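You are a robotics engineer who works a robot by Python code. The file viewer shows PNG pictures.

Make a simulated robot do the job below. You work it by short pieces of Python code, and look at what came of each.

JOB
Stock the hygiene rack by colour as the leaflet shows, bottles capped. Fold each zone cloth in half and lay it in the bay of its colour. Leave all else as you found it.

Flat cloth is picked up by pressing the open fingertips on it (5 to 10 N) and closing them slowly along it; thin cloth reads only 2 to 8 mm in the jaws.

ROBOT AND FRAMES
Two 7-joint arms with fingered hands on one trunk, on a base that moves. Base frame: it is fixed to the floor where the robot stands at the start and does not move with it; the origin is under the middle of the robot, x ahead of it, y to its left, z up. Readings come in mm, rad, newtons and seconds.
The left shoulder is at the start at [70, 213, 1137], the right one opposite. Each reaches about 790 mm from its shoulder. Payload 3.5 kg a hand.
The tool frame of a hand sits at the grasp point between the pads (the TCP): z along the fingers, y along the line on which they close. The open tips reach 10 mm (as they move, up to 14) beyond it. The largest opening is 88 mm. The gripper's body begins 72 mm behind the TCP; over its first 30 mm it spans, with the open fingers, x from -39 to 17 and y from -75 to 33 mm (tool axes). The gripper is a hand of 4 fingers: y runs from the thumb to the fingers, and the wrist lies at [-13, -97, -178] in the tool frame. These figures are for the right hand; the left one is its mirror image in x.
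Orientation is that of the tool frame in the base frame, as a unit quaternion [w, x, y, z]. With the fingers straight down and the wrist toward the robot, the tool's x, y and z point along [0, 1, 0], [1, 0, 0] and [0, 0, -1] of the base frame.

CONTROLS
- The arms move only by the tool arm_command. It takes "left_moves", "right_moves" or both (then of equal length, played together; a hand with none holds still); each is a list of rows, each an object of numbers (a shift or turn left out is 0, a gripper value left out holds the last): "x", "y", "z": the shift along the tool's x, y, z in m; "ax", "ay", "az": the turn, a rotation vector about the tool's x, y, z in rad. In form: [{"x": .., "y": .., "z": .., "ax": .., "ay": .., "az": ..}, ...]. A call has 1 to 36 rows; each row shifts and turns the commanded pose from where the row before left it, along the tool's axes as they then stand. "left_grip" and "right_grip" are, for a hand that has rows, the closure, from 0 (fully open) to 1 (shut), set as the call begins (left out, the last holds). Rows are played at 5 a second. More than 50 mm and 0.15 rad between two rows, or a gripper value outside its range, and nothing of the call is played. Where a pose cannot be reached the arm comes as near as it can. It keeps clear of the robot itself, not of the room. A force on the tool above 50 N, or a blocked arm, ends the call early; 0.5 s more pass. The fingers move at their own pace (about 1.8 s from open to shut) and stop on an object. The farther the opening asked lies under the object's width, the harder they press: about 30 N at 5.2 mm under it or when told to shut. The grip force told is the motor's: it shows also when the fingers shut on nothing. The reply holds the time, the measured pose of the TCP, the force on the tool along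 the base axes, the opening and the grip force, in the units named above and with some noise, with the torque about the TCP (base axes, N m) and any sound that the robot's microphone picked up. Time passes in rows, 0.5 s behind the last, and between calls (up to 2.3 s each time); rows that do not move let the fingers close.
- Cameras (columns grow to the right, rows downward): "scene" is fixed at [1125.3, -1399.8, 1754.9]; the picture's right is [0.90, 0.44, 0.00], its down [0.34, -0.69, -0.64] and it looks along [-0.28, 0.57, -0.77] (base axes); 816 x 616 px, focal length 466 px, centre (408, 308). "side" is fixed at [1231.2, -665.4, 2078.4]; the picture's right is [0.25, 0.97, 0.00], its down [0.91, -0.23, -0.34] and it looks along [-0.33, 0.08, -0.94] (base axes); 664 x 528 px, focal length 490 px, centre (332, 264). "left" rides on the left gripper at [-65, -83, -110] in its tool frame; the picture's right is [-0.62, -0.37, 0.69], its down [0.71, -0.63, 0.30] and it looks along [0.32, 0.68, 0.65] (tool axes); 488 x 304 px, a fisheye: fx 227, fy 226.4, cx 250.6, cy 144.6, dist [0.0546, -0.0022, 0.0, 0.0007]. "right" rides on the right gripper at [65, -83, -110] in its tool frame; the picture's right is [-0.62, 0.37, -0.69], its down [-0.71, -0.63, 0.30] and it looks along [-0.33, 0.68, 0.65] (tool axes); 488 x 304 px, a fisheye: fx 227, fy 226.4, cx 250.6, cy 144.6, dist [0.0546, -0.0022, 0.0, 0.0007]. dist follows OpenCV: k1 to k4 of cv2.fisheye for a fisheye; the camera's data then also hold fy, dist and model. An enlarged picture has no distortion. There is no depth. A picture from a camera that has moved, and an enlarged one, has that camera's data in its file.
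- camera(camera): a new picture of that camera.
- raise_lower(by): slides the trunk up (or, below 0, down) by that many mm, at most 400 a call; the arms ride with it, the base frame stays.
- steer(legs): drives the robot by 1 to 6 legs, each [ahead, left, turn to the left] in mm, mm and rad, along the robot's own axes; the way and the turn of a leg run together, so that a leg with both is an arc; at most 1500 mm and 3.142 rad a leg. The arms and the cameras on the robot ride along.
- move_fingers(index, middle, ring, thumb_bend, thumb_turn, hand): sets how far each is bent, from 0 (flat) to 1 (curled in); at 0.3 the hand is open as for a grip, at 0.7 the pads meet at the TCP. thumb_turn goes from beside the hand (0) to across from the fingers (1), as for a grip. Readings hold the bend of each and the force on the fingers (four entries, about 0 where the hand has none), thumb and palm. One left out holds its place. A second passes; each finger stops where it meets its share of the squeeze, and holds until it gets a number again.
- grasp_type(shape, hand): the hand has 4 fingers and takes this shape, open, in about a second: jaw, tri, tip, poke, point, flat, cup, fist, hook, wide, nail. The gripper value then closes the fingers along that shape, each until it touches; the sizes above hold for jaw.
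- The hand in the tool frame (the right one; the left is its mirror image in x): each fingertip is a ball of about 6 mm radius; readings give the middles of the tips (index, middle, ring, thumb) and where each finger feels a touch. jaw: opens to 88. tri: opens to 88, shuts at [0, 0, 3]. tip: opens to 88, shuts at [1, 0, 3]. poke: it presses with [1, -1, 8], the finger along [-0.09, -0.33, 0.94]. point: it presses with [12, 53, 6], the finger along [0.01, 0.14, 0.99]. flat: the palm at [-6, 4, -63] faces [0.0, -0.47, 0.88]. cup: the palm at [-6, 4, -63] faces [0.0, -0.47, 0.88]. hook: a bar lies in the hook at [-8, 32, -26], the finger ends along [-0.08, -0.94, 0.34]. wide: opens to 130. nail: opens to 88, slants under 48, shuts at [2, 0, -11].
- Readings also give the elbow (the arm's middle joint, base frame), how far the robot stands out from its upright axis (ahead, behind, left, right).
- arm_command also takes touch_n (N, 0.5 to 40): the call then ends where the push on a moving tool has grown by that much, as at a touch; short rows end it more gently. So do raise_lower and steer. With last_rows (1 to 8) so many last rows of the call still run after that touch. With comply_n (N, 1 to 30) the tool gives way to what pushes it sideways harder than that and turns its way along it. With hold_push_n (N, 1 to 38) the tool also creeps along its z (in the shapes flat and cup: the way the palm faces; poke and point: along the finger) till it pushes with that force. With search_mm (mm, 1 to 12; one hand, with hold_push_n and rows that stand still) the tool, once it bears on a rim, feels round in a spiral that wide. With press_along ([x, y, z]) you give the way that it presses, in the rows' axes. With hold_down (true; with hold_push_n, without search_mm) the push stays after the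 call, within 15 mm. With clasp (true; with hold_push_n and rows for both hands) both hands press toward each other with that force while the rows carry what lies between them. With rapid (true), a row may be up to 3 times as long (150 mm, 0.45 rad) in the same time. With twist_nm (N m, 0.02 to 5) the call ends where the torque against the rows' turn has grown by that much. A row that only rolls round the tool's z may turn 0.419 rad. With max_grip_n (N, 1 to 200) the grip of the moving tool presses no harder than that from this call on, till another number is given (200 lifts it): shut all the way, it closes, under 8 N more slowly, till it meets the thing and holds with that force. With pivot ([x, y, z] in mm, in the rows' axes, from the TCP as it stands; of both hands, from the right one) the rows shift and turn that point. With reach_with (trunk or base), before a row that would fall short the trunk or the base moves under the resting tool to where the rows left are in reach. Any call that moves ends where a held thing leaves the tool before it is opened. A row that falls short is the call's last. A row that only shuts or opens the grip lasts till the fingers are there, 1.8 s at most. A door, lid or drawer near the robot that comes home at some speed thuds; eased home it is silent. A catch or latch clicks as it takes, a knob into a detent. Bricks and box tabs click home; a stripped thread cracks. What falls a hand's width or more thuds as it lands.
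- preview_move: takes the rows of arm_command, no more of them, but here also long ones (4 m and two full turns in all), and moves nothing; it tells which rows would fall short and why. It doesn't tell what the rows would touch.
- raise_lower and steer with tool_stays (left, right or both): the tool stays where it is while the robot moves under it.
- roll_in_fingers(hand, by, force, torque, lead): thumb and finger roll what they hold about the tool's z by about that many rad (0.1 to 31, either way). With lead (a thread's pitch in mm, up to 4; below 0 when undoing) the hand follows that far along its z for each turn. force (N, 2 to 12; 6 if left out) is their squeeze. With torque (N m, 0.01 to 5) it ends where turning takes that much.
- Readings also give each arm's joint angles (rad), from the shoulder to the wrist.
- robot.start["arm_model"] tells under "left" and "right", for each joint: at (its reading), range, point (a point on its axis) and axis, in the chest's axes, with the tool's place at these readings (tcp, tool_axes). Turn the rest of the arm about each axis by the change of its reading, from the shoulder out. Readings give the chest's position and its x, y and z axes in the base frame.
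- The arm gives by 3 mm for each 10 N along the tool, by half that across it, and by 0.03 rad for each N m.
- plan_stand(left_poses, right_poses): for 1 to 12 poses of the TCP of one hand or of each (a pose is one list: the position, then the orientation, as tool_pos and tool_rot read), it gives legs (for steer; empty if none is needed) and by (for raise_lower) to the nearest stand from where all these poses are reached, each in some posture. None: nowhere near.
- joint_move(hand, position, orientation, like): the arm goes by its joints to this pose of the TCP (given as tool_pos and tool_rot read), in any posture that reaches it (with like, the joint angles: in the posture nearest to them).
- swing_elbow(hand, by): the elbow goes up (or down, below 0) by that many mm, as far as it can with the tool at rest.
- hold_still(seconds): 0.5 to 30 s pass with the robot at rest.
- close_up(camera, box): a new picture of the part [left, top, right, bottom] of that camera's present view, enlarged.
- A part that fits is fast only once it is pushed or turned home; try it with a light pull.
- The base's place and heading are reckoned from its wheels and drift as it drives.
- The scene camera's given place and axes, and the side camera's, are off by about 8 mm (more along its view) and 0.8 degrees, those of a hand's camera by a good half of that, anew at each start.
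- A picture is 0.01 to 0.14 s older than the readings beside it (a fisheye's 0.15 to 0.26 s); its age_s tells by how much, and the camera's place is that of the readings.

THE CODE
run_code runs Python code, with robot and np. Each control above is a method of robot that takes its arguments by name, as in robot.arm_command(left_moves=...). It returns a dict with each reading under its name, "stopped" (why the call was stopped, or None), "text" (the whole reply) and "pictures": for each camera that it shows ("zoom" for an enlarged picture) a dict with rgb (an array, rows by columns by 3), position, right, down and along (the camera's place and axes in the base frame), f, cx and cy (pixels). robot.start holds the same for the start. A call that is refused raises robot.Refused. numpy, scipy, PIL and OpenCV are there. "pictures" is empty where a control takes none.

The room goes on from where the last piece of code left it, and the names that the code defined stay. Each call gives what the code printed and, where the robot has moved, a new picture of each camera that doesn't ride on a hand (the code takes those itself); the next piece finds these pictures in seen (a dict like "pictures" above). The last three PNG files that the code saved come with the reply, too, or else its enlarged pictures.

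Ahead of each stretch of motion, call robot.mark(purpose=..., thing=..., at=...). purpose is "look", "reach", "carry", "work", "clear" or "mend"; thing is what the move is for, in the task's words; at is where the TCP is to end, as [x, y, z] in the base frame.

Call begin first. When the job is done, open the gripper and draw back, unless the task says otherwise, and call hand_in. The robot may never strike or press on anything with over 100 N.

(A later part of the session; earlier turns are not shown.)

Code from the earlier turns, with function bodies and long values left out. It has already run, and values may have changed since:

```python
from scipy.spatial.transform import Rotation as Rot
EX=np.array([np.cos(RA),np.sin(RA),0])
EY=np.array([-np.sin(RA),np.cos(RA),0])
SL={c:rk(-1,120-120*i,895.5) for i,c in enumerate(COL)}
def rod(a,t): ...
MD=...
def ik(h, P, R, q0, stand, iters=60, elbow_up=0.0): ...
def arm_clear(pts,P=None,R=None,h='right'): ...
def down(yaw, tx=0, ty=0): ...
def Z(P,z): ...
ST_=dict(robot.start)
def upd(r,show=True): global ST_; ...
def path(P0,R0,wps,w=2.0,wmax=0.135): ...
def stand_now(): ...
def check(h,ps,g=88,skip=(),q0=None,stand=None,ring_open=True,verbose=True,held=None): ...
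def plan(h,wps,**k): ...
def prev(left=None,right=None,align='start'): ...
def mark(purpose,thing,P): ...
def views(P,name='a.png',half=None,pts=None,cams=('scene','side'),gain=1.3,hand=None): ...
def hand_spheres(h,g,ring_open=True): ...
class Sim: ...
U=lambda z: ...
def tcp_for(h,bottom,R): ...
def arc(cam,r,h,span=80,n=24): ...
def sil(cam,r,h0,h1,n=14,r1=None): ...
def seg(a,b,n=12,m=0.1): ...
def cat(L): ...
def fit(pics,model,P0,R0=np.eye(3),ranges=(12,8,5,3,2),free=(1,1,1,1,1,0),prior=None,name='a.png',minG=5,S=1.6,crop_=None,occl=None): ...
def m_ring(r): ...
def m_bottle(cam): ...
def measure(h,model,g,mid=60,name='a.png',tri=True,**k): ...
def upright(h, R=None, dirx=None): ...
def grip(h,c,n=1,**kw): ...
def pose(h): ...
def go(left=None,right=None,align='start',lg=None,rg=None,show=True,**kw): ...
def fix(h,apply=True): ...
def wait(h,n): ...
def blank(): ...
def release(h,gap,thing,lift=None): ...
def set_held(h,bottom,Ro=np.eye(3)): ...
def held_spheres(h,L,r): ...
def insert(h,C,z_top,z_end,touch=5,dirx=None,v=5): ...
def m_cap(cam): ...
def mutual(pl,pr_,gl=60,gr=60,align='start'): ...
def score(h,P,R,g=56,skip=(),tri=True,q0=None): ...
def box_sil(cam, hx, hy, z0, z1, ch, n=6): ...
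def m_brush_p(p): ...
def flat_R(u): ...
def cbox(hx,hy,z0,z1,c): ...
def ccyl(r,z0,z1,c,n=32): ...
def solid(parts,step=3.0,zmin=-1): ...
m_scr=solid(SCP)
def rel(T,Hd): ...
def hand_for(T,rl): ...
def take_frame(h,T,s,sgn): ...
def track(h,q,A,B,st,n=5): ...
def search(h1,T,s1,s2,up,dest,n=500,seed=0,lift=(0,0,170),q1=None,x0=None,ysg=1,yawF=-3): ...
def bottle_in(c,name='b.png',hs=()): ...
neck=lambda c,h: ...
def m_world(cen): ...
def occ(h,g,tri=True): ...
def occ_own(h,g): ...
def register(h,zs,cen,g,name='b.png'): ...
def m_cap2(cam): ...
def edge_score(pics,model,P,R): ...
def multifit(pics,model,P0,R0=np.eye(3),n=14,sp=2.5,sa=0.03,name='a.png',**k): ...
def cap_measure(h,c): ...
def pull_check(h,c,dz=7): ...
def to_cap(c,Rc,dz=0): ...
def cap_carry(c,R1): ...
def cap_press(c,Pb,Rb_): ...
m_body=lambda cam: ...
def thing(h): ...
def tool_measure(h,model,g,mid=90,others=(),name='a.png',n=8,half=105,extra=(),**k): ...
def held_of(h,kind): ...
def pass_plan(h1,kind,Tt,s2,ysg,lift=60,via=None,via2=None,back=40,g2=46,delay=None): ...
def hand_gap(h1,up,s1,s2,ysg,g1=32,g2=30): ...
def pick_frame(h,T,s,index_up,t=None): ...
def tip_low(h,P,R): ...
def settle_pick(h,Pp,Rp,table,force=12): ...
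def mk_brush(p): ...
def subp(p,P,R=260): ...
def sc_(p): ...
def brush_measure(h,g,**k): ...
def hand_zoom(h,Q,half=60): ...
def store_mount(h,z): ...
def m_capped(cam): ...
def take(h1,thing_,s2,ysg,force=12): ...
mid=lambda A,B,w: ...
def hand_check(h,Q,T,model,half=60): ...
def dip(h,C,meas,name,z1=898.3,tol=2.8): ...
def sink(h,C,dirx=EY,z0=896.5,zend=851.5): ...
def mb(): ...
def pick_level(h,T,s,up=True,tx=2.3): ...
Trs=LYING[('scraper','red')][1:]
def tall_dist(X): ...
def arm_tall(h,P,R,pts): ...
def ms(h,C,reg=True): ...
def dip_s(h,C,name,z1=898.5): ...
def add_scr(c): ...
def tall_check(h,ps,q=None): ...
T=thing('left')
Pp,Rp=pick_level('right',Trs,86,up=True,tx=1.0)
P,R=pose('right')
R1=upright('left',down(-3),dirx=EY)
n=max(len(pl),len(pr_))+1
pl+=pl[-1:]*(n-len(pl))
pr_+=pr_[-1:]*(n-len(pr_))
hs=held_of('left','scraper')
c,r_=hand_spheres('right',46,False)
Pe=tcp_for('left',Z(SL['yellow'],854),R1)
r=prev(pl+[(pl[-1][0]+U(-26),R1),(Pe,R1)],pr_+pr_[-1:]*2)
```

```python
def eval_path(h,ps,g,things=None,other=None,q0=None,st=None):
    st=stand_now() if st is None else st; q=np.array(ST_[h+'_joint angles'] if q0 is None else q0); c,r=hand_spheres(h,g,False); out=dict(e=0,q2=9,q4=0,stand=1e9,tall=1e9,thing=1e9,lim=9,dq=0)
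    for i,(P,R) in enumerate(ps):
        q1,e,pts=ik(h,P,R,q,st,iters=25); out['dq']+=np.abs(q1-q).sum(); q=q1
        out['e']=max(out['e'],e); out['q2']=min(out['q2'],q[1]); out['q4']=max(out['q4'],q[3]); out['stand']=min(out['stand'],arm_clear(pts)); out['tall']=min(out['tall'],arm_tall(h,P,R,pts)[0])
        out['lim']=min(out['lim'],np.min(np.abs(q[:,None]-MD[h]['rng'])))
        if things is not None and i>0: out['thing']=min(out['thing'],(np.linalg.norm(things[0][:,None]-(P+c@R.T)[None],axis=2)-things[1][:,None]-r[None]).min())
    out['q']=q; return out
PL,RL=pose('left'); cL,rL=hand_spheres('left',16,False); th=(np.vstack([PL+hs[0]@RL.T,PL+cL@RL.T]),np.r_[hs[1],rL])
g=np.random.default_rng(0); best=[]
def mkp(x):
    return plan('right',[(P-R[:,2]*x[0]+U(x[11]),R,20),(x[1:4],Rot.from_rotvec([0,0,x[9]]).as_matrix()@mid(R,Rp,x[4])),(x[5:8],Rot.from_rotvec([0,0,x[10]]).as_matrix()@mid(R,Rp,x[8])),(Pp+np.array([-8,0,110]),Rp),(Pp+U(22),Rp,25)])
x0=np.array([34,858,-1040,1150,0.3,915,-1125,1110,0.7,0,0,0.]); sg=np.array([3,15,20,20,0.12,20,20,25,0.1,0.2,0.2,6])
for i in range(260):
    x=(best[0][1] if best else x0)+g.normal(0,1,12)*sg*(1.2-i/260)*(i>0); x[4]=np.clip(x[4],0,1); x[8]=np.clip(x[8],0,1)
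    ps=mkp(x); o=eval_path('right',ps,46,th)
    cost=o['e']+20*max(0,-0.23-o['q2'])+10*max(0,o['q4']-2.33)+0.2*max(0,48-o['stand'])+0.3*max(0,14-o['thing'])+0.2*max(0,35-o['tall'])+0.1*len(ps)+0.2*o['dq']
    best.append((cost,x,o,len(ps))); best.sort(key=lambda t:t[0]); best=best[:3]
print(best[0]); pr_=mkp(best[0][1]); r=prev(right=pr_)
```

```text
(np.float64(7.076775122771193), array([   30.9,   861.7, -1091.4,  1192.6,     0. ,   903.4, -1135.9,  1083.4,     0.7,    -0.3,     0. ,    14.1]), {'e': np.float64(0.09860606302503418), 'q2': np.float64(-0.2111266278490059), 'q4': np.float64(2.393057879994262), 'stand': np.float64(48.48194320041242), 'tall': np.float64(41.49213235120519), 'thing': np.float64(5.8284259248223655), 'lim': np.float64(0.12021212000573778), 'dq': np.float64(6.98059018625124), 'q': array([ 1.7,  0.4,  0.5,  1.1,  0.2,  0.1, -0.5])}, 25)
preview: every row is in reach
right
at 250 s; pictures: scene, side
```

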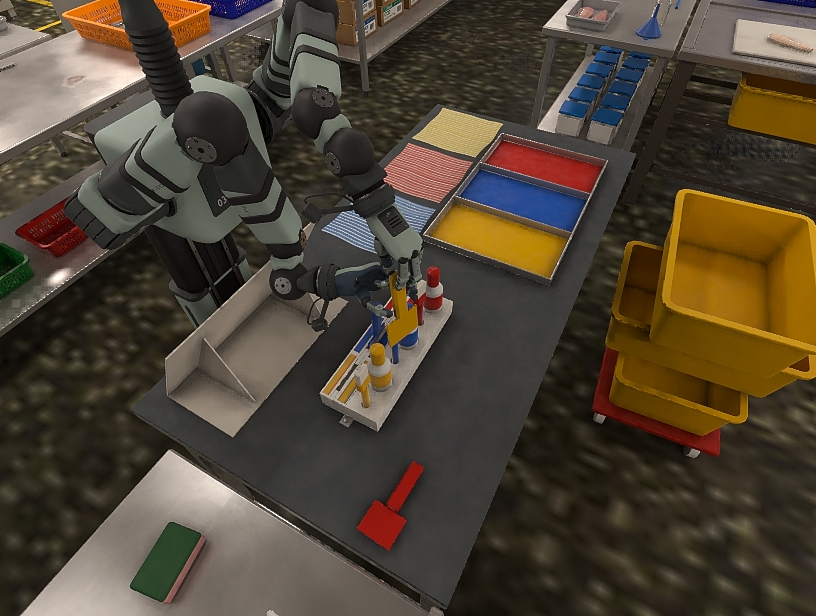

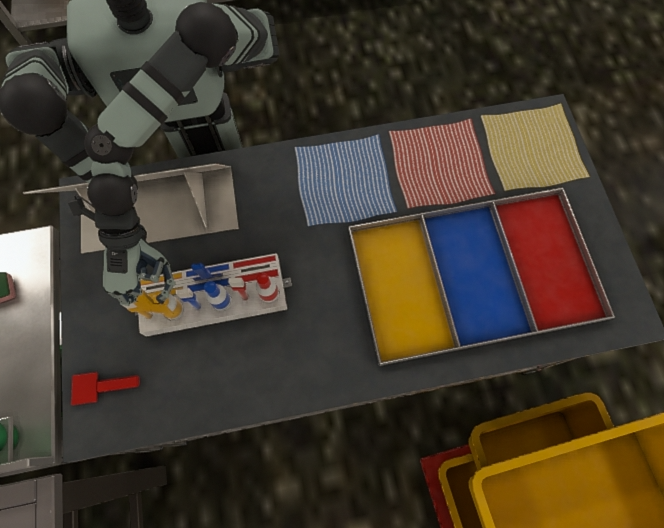

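```python
x=best[0][1].copy(); x[11]=4; x[3]=1180; pr_=mkp(x)
Ps=PL+R[:,2]*24
def left_to(C,delay,R1,vias):
    a=plan('left',[(Ps,RL,12)]); a+=a[-1:]*(delay-len(a))
    return a+path(Ps,RL,vias+[(tcp_for('left',Z(C,1005)+np.array([-3,0,0]),R1),R1,30),(tcp_for('left',Z(C,906),R1),R1,26)],wmax=0.12)
pl=left_to(SL['yellow'],14,R1,[(tcp_for('left',np.array([792,-985,1060.]),R1),R1,32)])
n=max(len(pl),len(pr_))+1; pl+=pl[-1:]*(n-len(pl)); pr_+=pr_[-1:]*(n-len(pr_))
check('left',pl,g=16,ring_open=False,held=hs); check('right',pr_,g=46,ring_open=False); mutual(pl,pr_,16,46)
c,r_=hand_spheres('right',46,False)
print([round((np.linalg.norm((a[0]+hs[0]@a[1].T)[:,None]-(b[0]+c@b[1].T)[None],axis=2)-hs[1][:,None]-r_[None]).min()) for a,b in zip(pl,pr_)])
r=prev(pl+[(pl[-1][0]+U(-26),R1),(Pe,R1)],pr_+pr_[-1:]*2)
```

```text
left 27 rows; ik err 0.1 arm-stand 97 lim 0.03 {'rack': (10, 26), 'brush yellow': (35, 17)} q end [2.09, -0.37, 1.18, 1.58, 1.23, 0.1, 0.41]
right 27 rows; ik err 0.1 arm-stand 43 lim 0.14 {'table': (26, 26), 'brush yellow': (35, 22)} q end [1.66, 0.43, 0.52, 1.11, 0.25, 0.09, -0.57]
hand to hand (35, 0)
[8, 22, 25, 23, 46, 61, 66, 63, 62, 63, 65, 69, 73, 78, 82, 88, 52, 26, 47, 83, 105, 110, 111, 113, 115, 116, 116]
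preview: every row is in reach
left
at 250 s; pictures: scene, side
```

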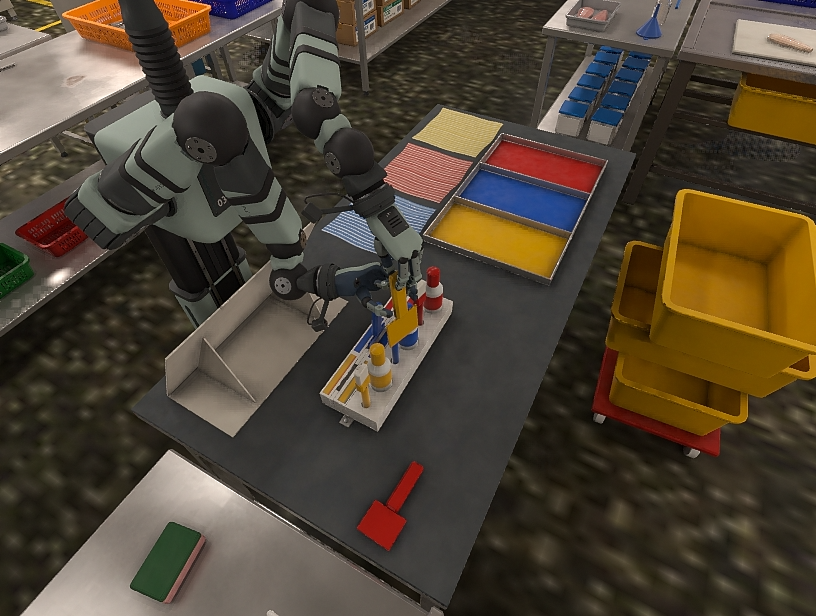

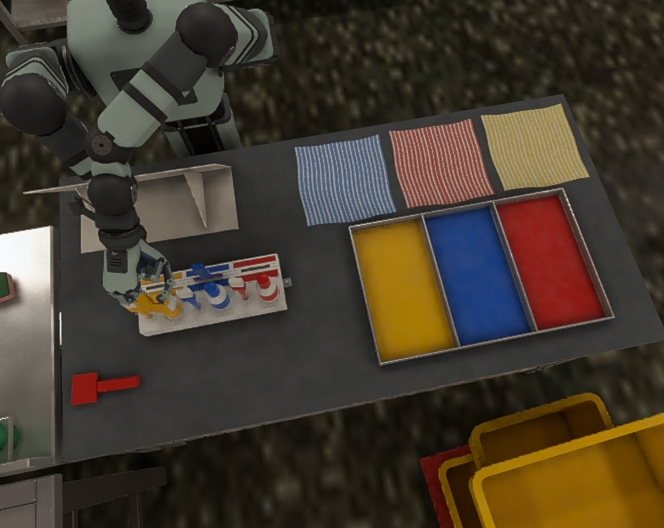

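```python
pr_=mkp(x); pl=left_to(SL['yellow'],17,R1,[(tcp_for('left',np.array([792,-985,1060.]),R1),R1,32)])
n=max(len(pl),len(pr_))+1; pl+=pl[-1:]*(n-len(pl)); pr_+=pr_[-1:]*(n-len(pr_))
q=np.array(ST_['right_joint angles']); dd=[]
for a,b in zip(pl,pr_):
    q,e,pts=ik('right',b[0],b[1],q,stand_now()); X=np.vstack([b[0]+c@b[1].T,np.linspace(pts[3],pts[4],8),pts[4:6]]); rr=np.r_[r_,[46]*8,38,38]
    dd.append(round((np.linalg.norm((a[0]+hs[0]@a[1].T)[:,None]-X[None],axis=2)-hs[1][:,None]-rr[None]).min()))
print(dd); assert min(dd[2:])>18
r=prev(pl,pr_); assert r['text'].startswith('every row')
mark('carry','yellow scraper',pl[-1][0]); r=go(pl,pr_)
if r['stopped'] is None: ms('left',SL['yellow'])
```

```text
[8, 22, 25, 23, 46, 61, 66, 63, 62, 63, 65, 69, 73, 78, 84, 92, 101, 79, 50, 51, 74, 93, 106, 112, 114, 113, 113, 115, 116, 116]
preview: every row is in reach
left 
t 256.4 stopped: None {}
   left at [ 775.6 -990.5 1051.1] off [ 0.6 -0.5 -1.1] 0.17 deg F [-0.1, -0.4, -0.1] gap 6.6 ff [7.7, 6.3, 0.0, 0.0, 13.9, 0.0] elbow [ 657.8 -776.5 1386.3] q [2.072, -0.347, 1.203, 1.599, 1.264, 0.133, 0.408]
   right at [  979.  -1159.    884.2] off [-1.8  1.5 -0.9] 0.33 deg F [-1.6, -0.6, 0.3] gap 46.3 ff [0.1, 0.1, 0.1, 0.0, 0.0, 0.0] elbow [  667.1 -1189.7  1263.7] q [1.658, 0.454, 0.574, 1.133, 0.288, 0.106, -0.606]
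fit [ 773.5 -992.1  895.3] axis [-0.0022, -0.0091, 1.0] n [285, 156] inl 0.86 sd [0.12, 0.12, 0.31, 0.15, 0.19, 0.09]
   camera moved [0.4 3.1 0.9] deg [-0.52, 0.13, -0.33]
[(np.float64(67.3), [776.6, -989.2, 904.9]), (np.float64(67.2), [776.6, -989.2, 904.9]), (np.float64(67.2), [776.6, -989.2, 905.0]), (np.float64(67.1), [776.6, -989.2, 905.0])]
fit [ 776.6 -989.2  905. ] axis [-0.0251, -0.0192, 0.9995] n [93, 63, 50] inl 0.80 sd [0.06, 0.15, 0.13, 0.15, 0.08, 0.21]
   vs expected [ 2.8  2.9 -0.6] turned deg [ 1.1 -1.4 -2.7] x [0.103, 0.994, 0.022]
at 256 s; pictures: scene, side, b.png, v.png, a.png
```

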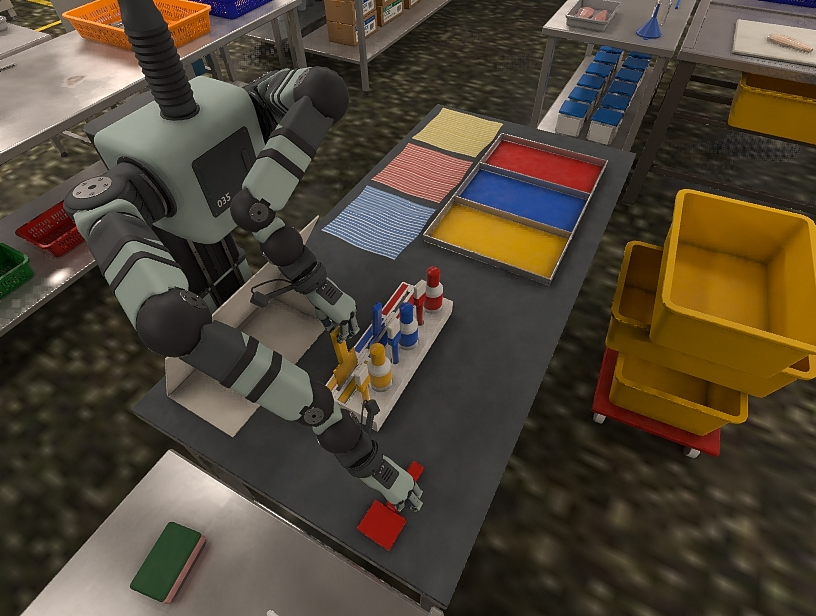

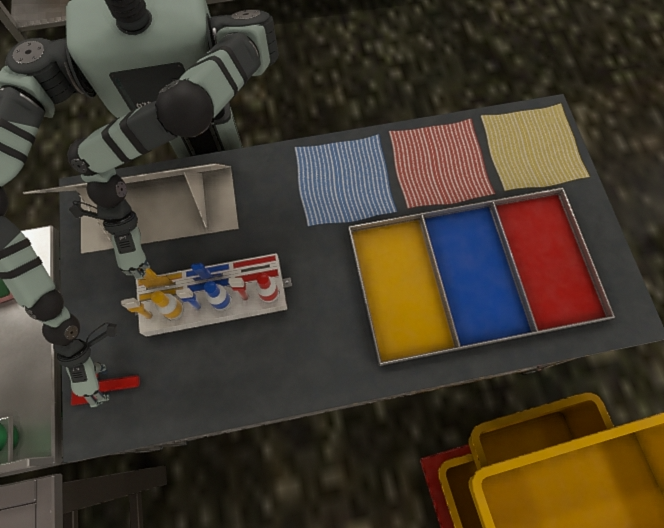

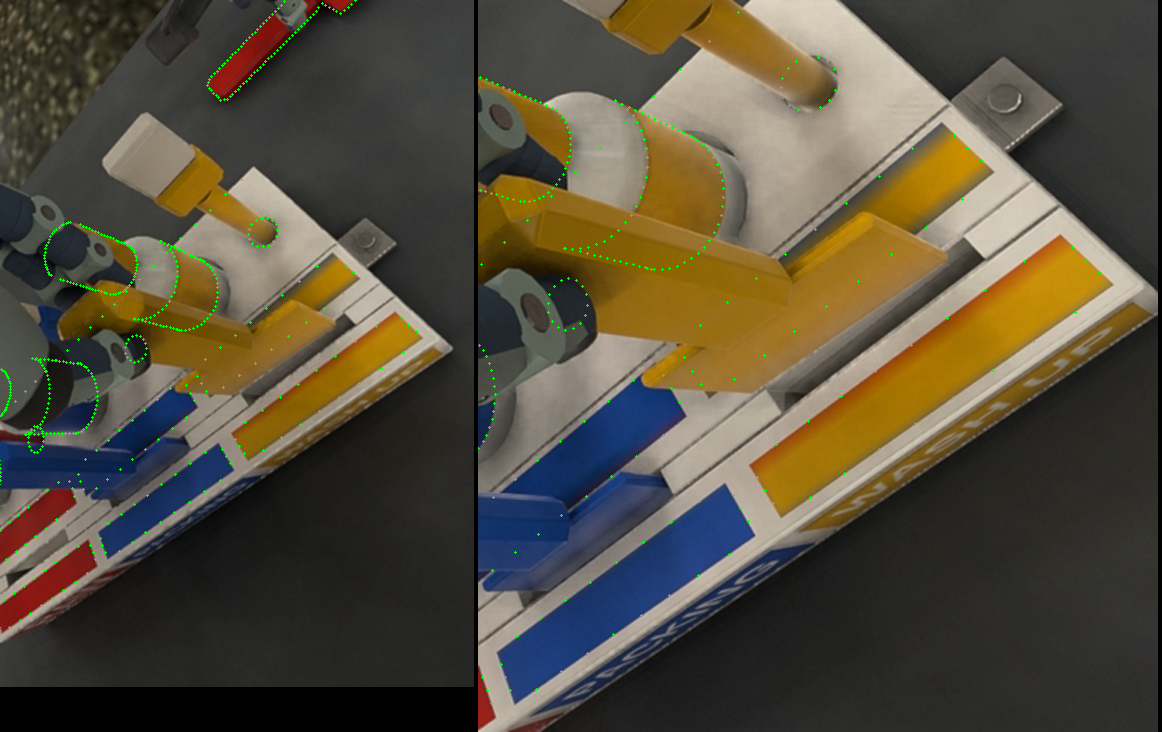

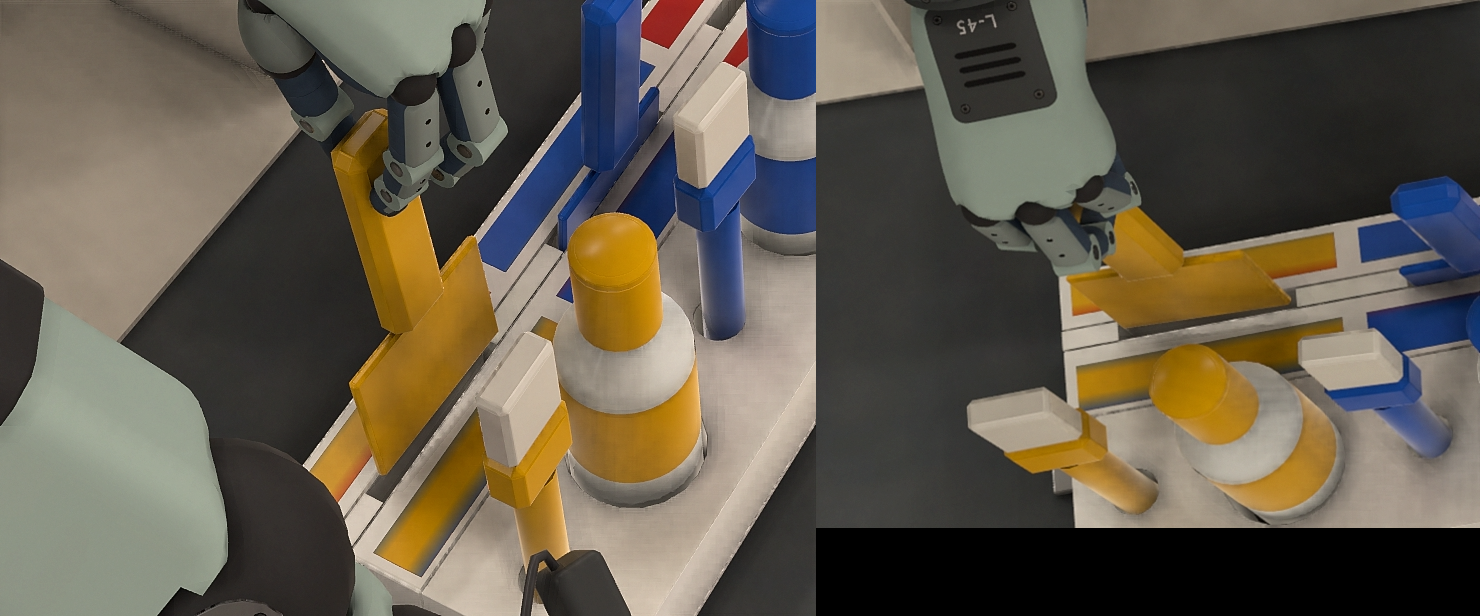

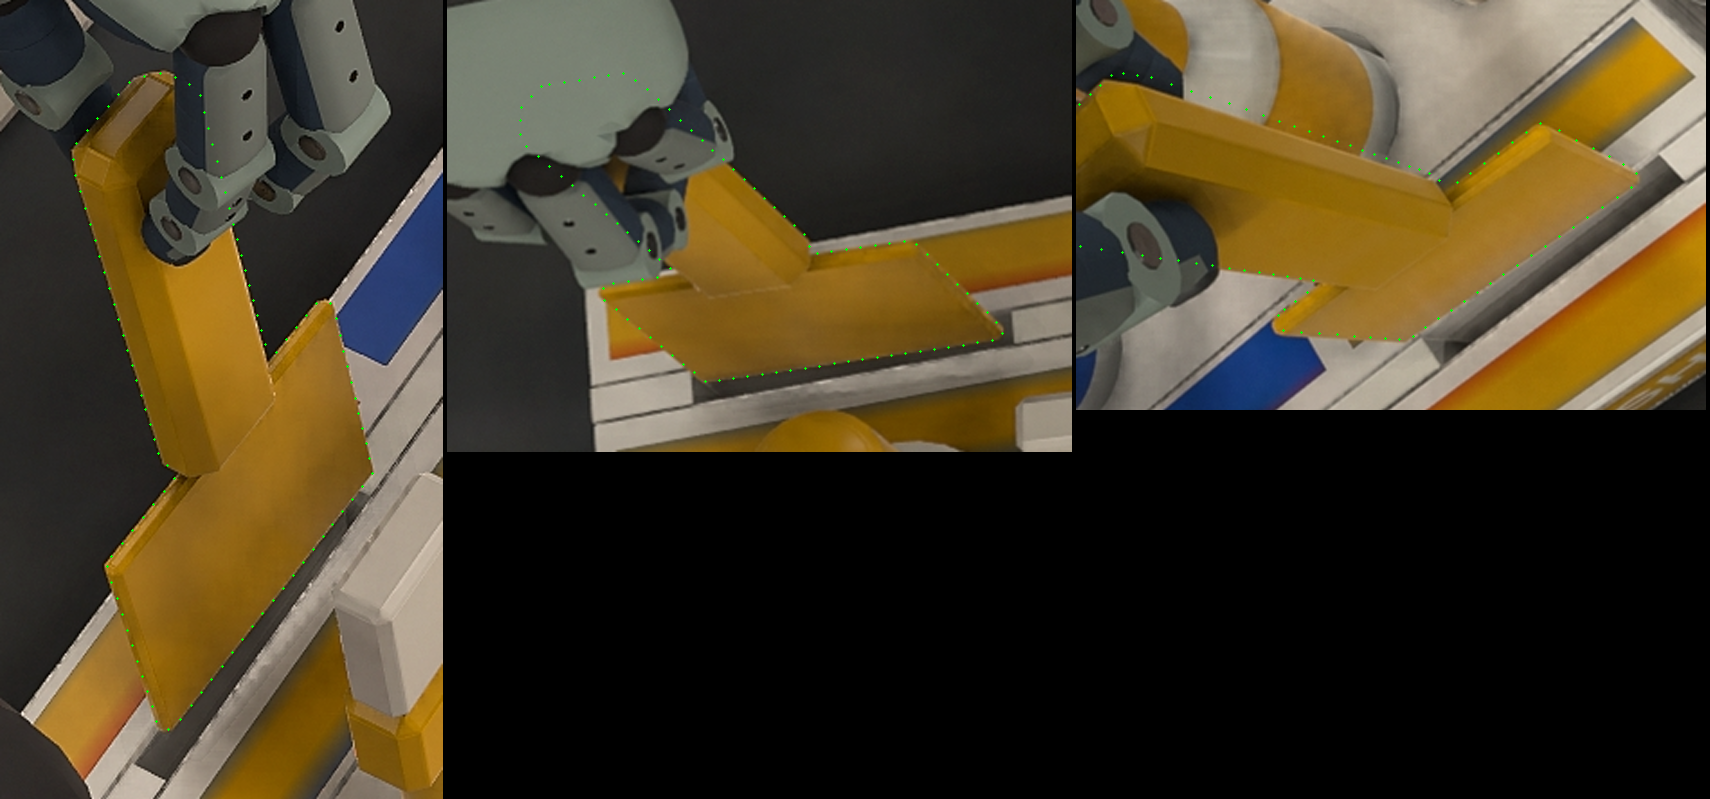

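```python
R1=upright('left',dirx=EY); r=prev(left=plan('left',[(tcp_for('left',Z(SL['yellow'],898),R1),R1,6),(tcp_for('left',Z(SL['yellow'],851),R1),R1,10)],w=1)); assert r['text'].startswith('every row')
if dip_s('left',SL['yellow'],'yellow scraper'):
    sink('left',SL['yellow']); views(Z(SL['yellow'],930),half=90)
```

```text
preview: every row is in reach
left 
t 257.3 stopped: None {}
   left at [ 776.5 -990.1 1044.6] off [0.9 0.5 0.2] 0.21 deg F [0.5, -0.6, 0.2] gap 7.2 ff [9.3, 5.5, 0.0, 0.0, 14.8, 0.0] elbow [ 664.7 -772.7 1379.8] q [2.051, -0.351, 1.197, 1.571, 1.269, 0.113, 0.44]
fit [ 772.9 -992.5  893.9] axis [0.0023, -0.0061, 1.0] n [257, 154] inl 0.89 sd [0.11, 0.12, 0.28, 0.18, 0.17, 0.09]
   camera moved [-0.7  3.2  1.8] deg [-0.35, -0.13, -0.82]
[(np.float64(56.0), [771.7, -987.7, 895.5]), (np.float64(55.5), [773.5, -990.7, 899.4]), (np.float64(55.5), [773.5, -990.7, 899.4]), (np.float64(55.4), [773.5, -990.7, 899.4])]
fit [ 771.8 -987.7  895.5] axis [0.0078, -0.018, 0.9998] n [87, 35, 55] inl 0.72 sd [0.1, 0.21, 0.21, 0.23, 0.12, 0.32]
   vs expected [-2.2  3.9 -3. ] turned deg [1.  0.4 4. ] x [-0.016, 1.0, 0.018]
off centre -2.1448307938706503 4.061986611482534 yaw -4.023230029397265
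at 257 s; pictures: scene, side, b.png, v.png, a.png
```

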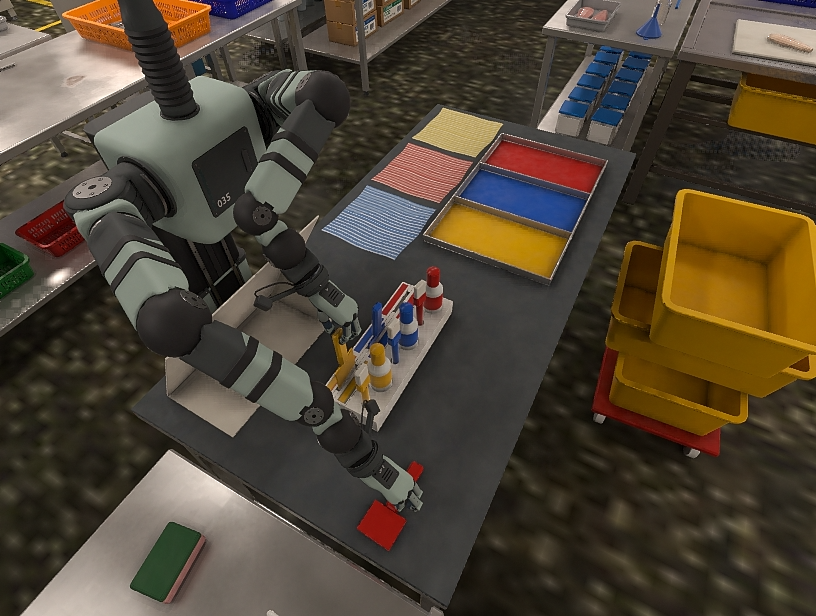

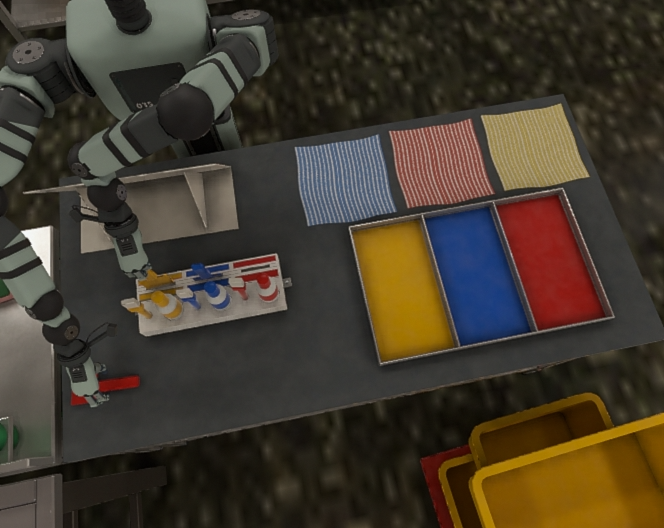

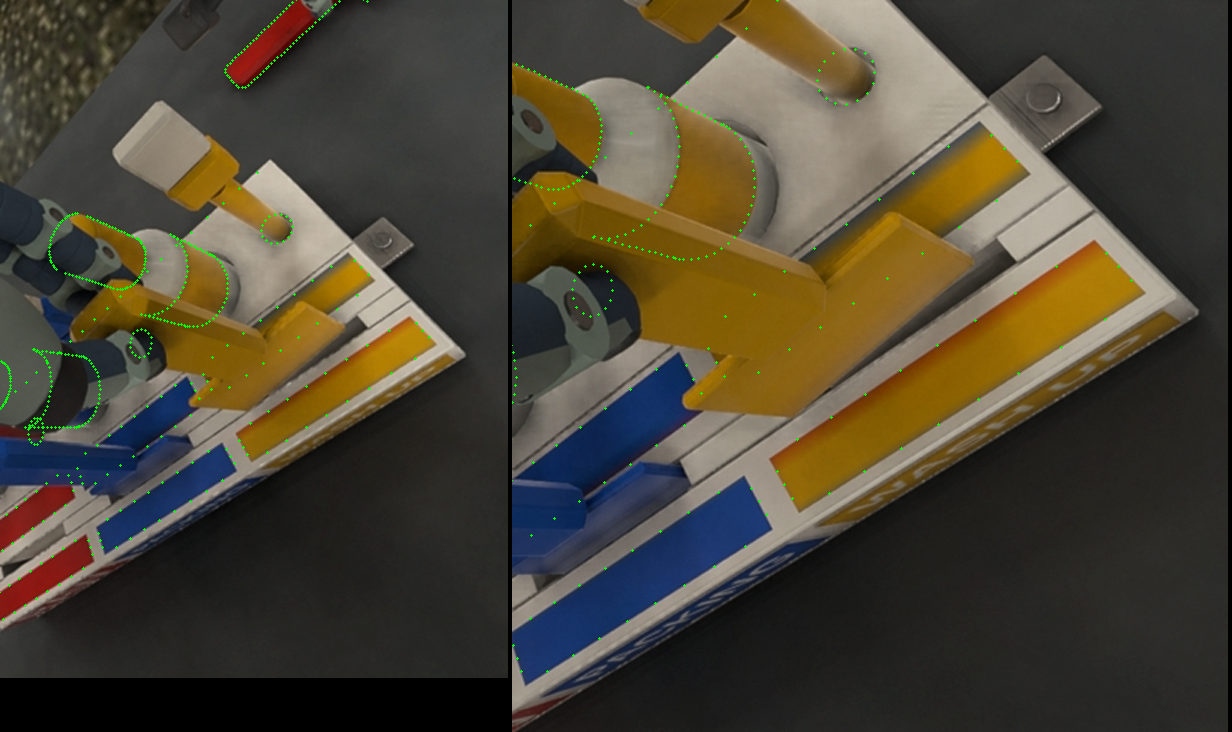

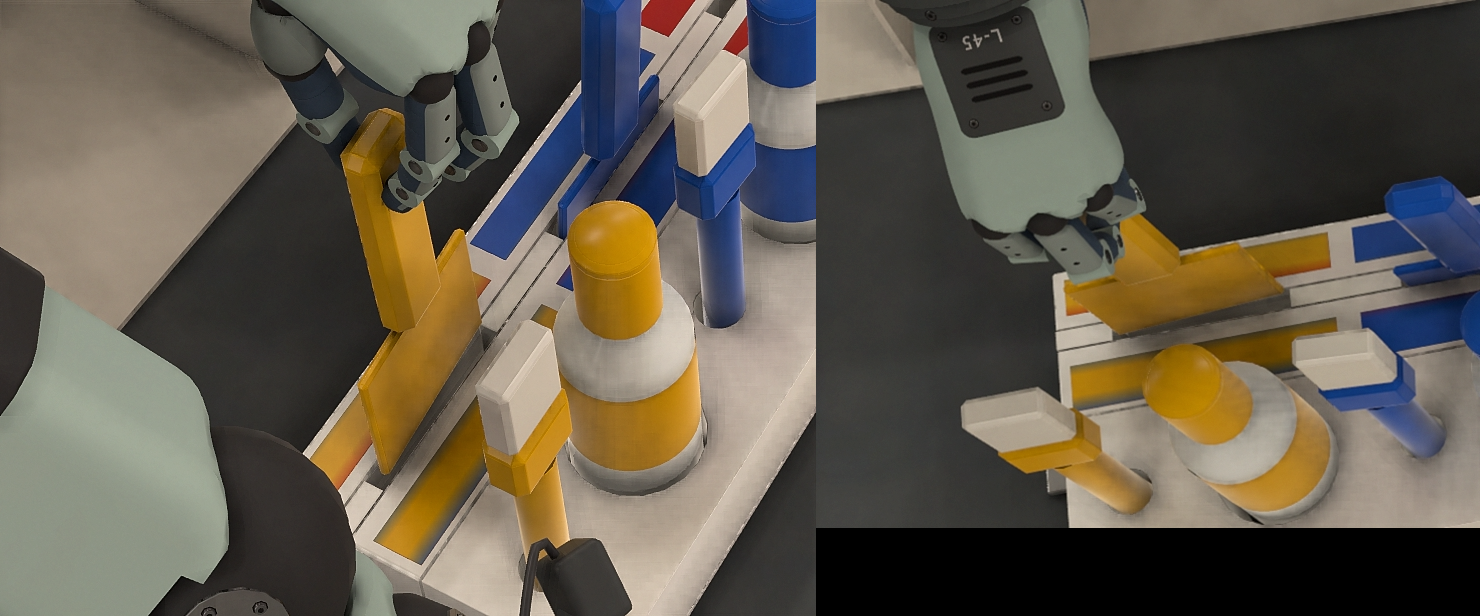

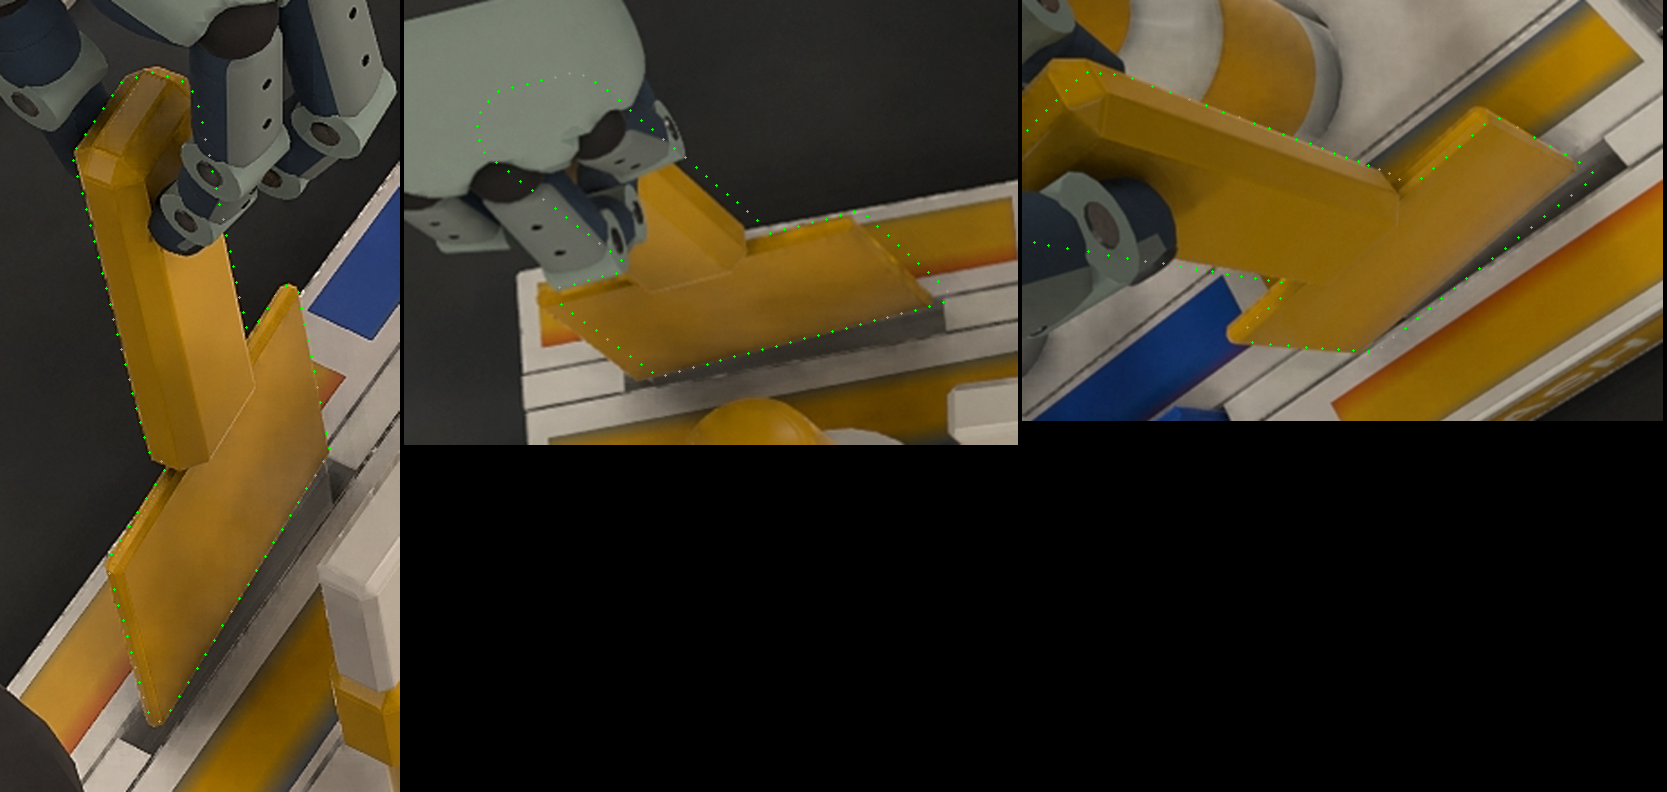

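```python
def rep(h,C,b,Ro):
    ya=np.degrees(np.arcsin(Ro[:,0]@EX))*np.sign(Ro[:,0]@EY); print('  == off centre %.1f %.1f z %.1f yaw %.1f'%((b-C)@EX,(b-C)@EY,b[2],ya),'lean',np.round([Ro[:,2]@EX,Ro[:,2]@EY],3).tolist(),ST_[h+'_fingertips'],ST_[h+'_finger forces'],ST_[h+'_bend']); return (b-C)@EX,(b-C)@EY,ya
T=thing('left'); set_held('left',np.array([773.5,-990.7,899.4]),T[1])
b,Ro=tool_measure('left',m_scr,16,mid=60,half=90,name='b.png'); rep('left',SL['yellow'],b,Ro)
upd(robot.hold_still(seconds=0.6),False)
b,Ro=tool_measure('left',m_scr,16,mid=60,half=90,name='c.png'); rep('left',SL['yellow'],b,Ro)
```

```text
[(np.float64(44.5), [773.6, -990.5, 899.9]), (np.float64(44.5), [773.6, -990.5, 899.9]), (np.float64(44.5), [773.6, -990.5, 899.9]), (np.float64(44.5), [773.6, -990.5, 899.9])]
fit [ 773.6 -990.5  899.8] axis [0.0082, -0.0087, 0.9999] n [82, 56] inl 0.85 sd [0.12, 0.17, 0.27, 0.2, 0.13, 0.29]
   vs expected [0.1 0.2 0.4] turned deg [-0.5  0.   0.2] x [-0.018, 1.0, 0.009]
  == off centre -0.1 1.4 z 899.8 yaw -4.2 lean [0.009, -0.008] [[-7.4, 6.7, 2.8], [8.9, 6.7, 3.1], [20.4, -3.3, -54.4], [-0.5, -14.3, 2.7]] [9.3, 5.5, 0.0, 0.0, 14.8, 0.0] [0.7, 0.7, 1.0, 0.63, 1.0]
[(np.float64(43.7), [773.1, -991.7, 899.6]), (np.float64(43.7), [773.0, -991.8, 899.5]), (np.float64(43.7), [773.0, -991.8, 899.5]), (np.float64(43.7), [773.1, -991.8, 899.6])]
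fit [ 773.  -991.8  899.5] axis [0.0047, -0.0001, 1.0] n [84, 54] inl 0.91 sd [0.12, 0.16, 0.27, 0.2, 0.13, 0.27]
   vs expected [-0.6 -1.3 -0.3] turned deg [-0.5 -0.2 -1.2] x [0.003, 1.0, 0.0]
  == off centre -0.6 0.1 z 899.5 yaw -2.9 lean [0.005, 0.0] [[-8.3, 5.9, 2.7], [8.9, 6.7, 3.1], [20.4, -3.3, -54.4], [-0.5, -14.3, 2.7]] [9.5, 5.8, 0.1, 0.0, 15.3, 0.1] [0.7, 0.7, 1.0, 0.63, 1.0]
at 258 s; pictures: scene, side, b.png, v.png, c.png
```

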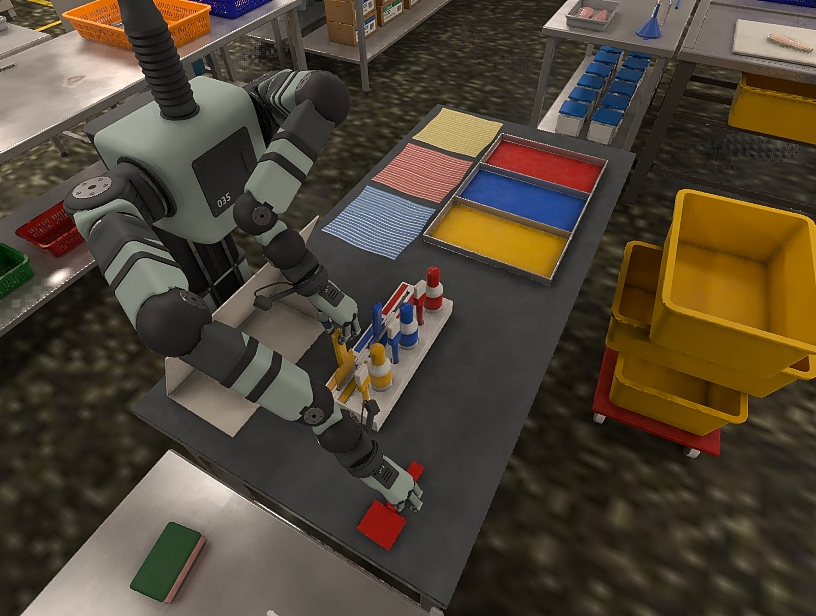

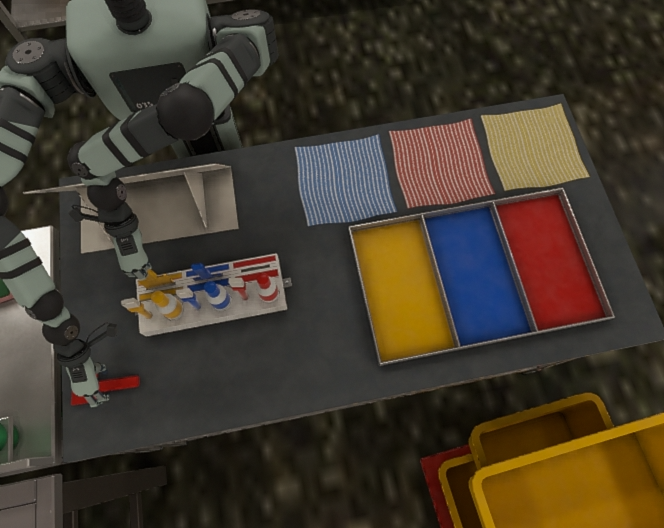

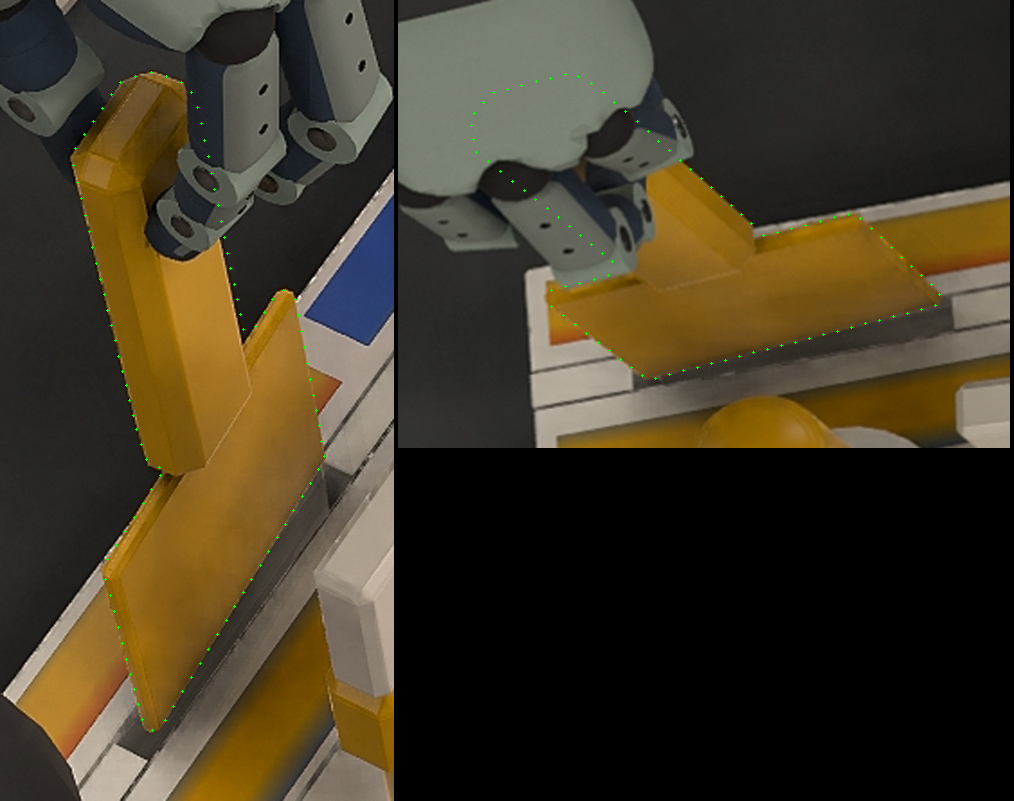

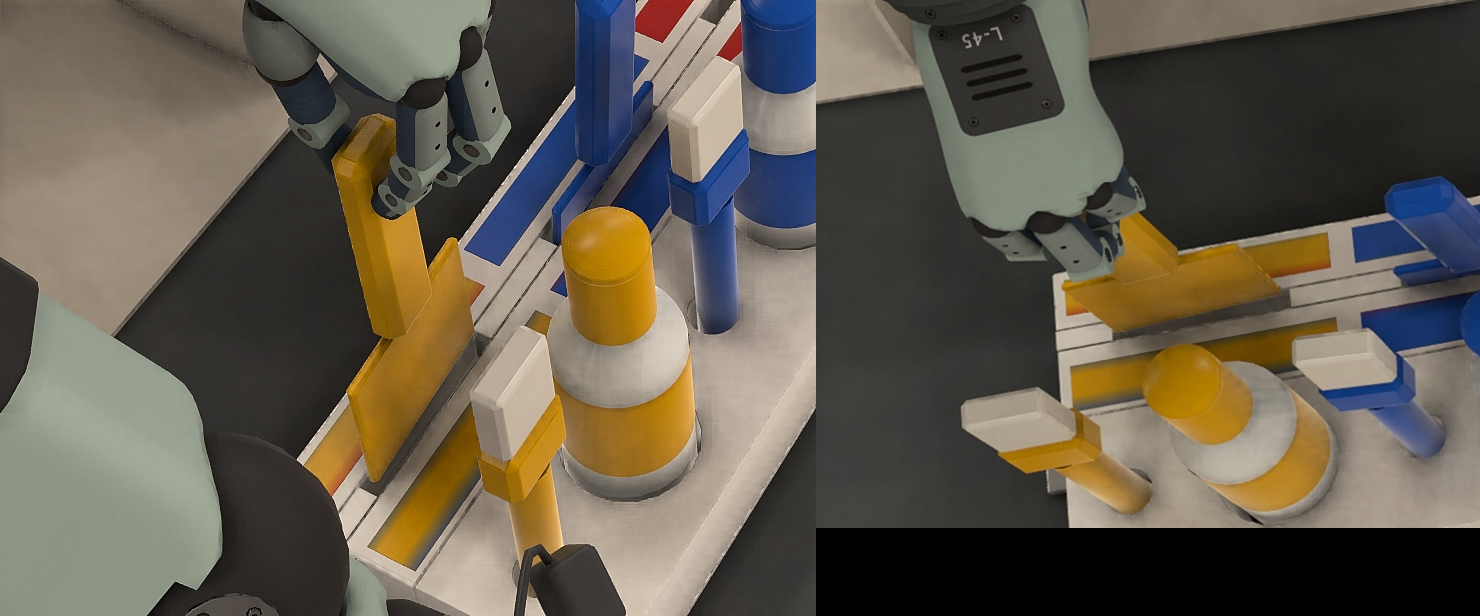

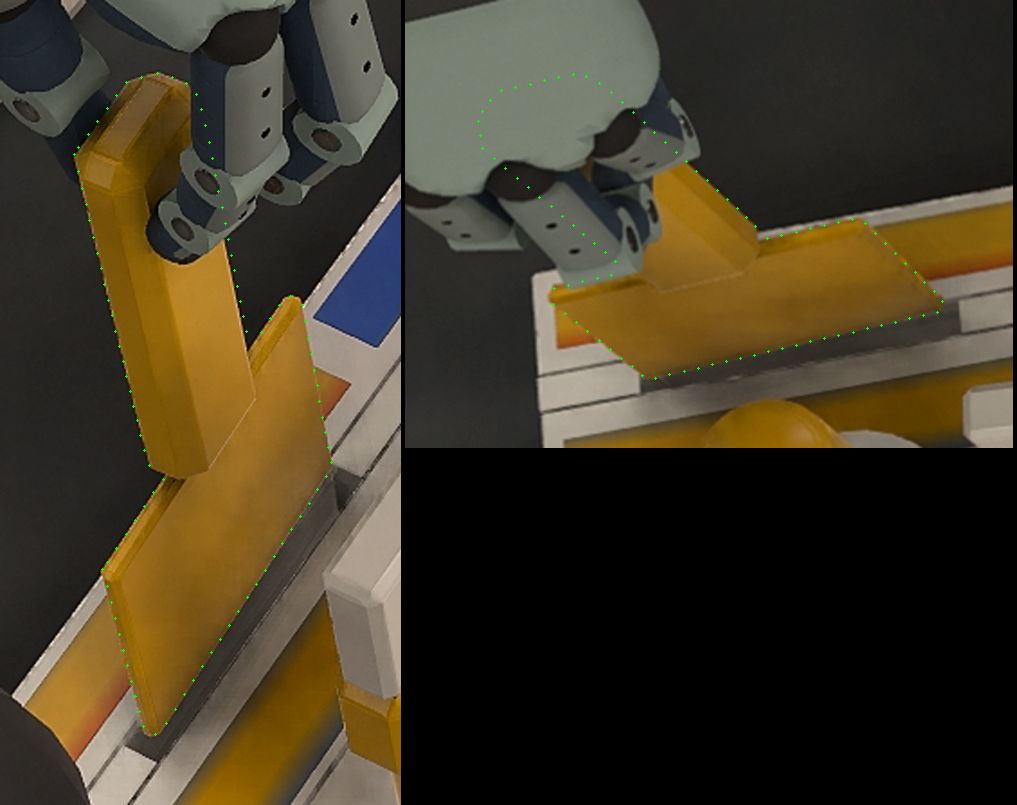

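```python
def sink_s(h,C,frac=0.7,tilt=2.5):
    P,R=pose(h); R1=upright(h,dirx=EY); Ra=mid(R,R1,frac); Rt=rod(EX,np.radians(tilt))@Ra
    ps=plan(h,[(tcp_for(h,Z(C,897.5),Rt),Rt,5),(tcp_for(h,Z(C,890),Rt),Rt,4),(tcp_for(h,Z(C,878),Ra),Ra,5),(tcp_for(h,Z(C,851.5),Ra),Ra,5)],w=1)
    r=go(**{h:ps},touch_n=4); print('bottom',thing(h)[0]); return r
mark('carry','yellow scraper',tcp_for('left',Z(SL['yellow'],854),pose('left')[1]))
sink_s('left',SL['yellow']); views(Z(SL['yellow'],930),half=90)
```

```text
t 261.5 stopped: stopped in row 13 (left hand): the force on the tool changed by as much as was asked; the commanded pose now lies on the row's line, as far along as the tool got {'stopped in row 13 (left hand)': "the force on the tool changed by as much as was asked; the commanded pose now lies on the row's line, as far along as the tool got"}
   left at [ 776.1 -991.2 1001.3] off [-0.7 -0.9  4.7] 0.34 deg F [0.5, -0.7, 0.6] gap 7.4 ff [9.5, 5.2, 0.0, 0.1, 14.7, 0.0] elbow [ 675.9 -774.6 1343.9] q [1.897, -0.353, 1.166, 1.546, 1.267, 0.265, 0.393]
bottom [ 773.5 -992.9  856.2]
at 262 s; pictures: scene, side, a.png
```

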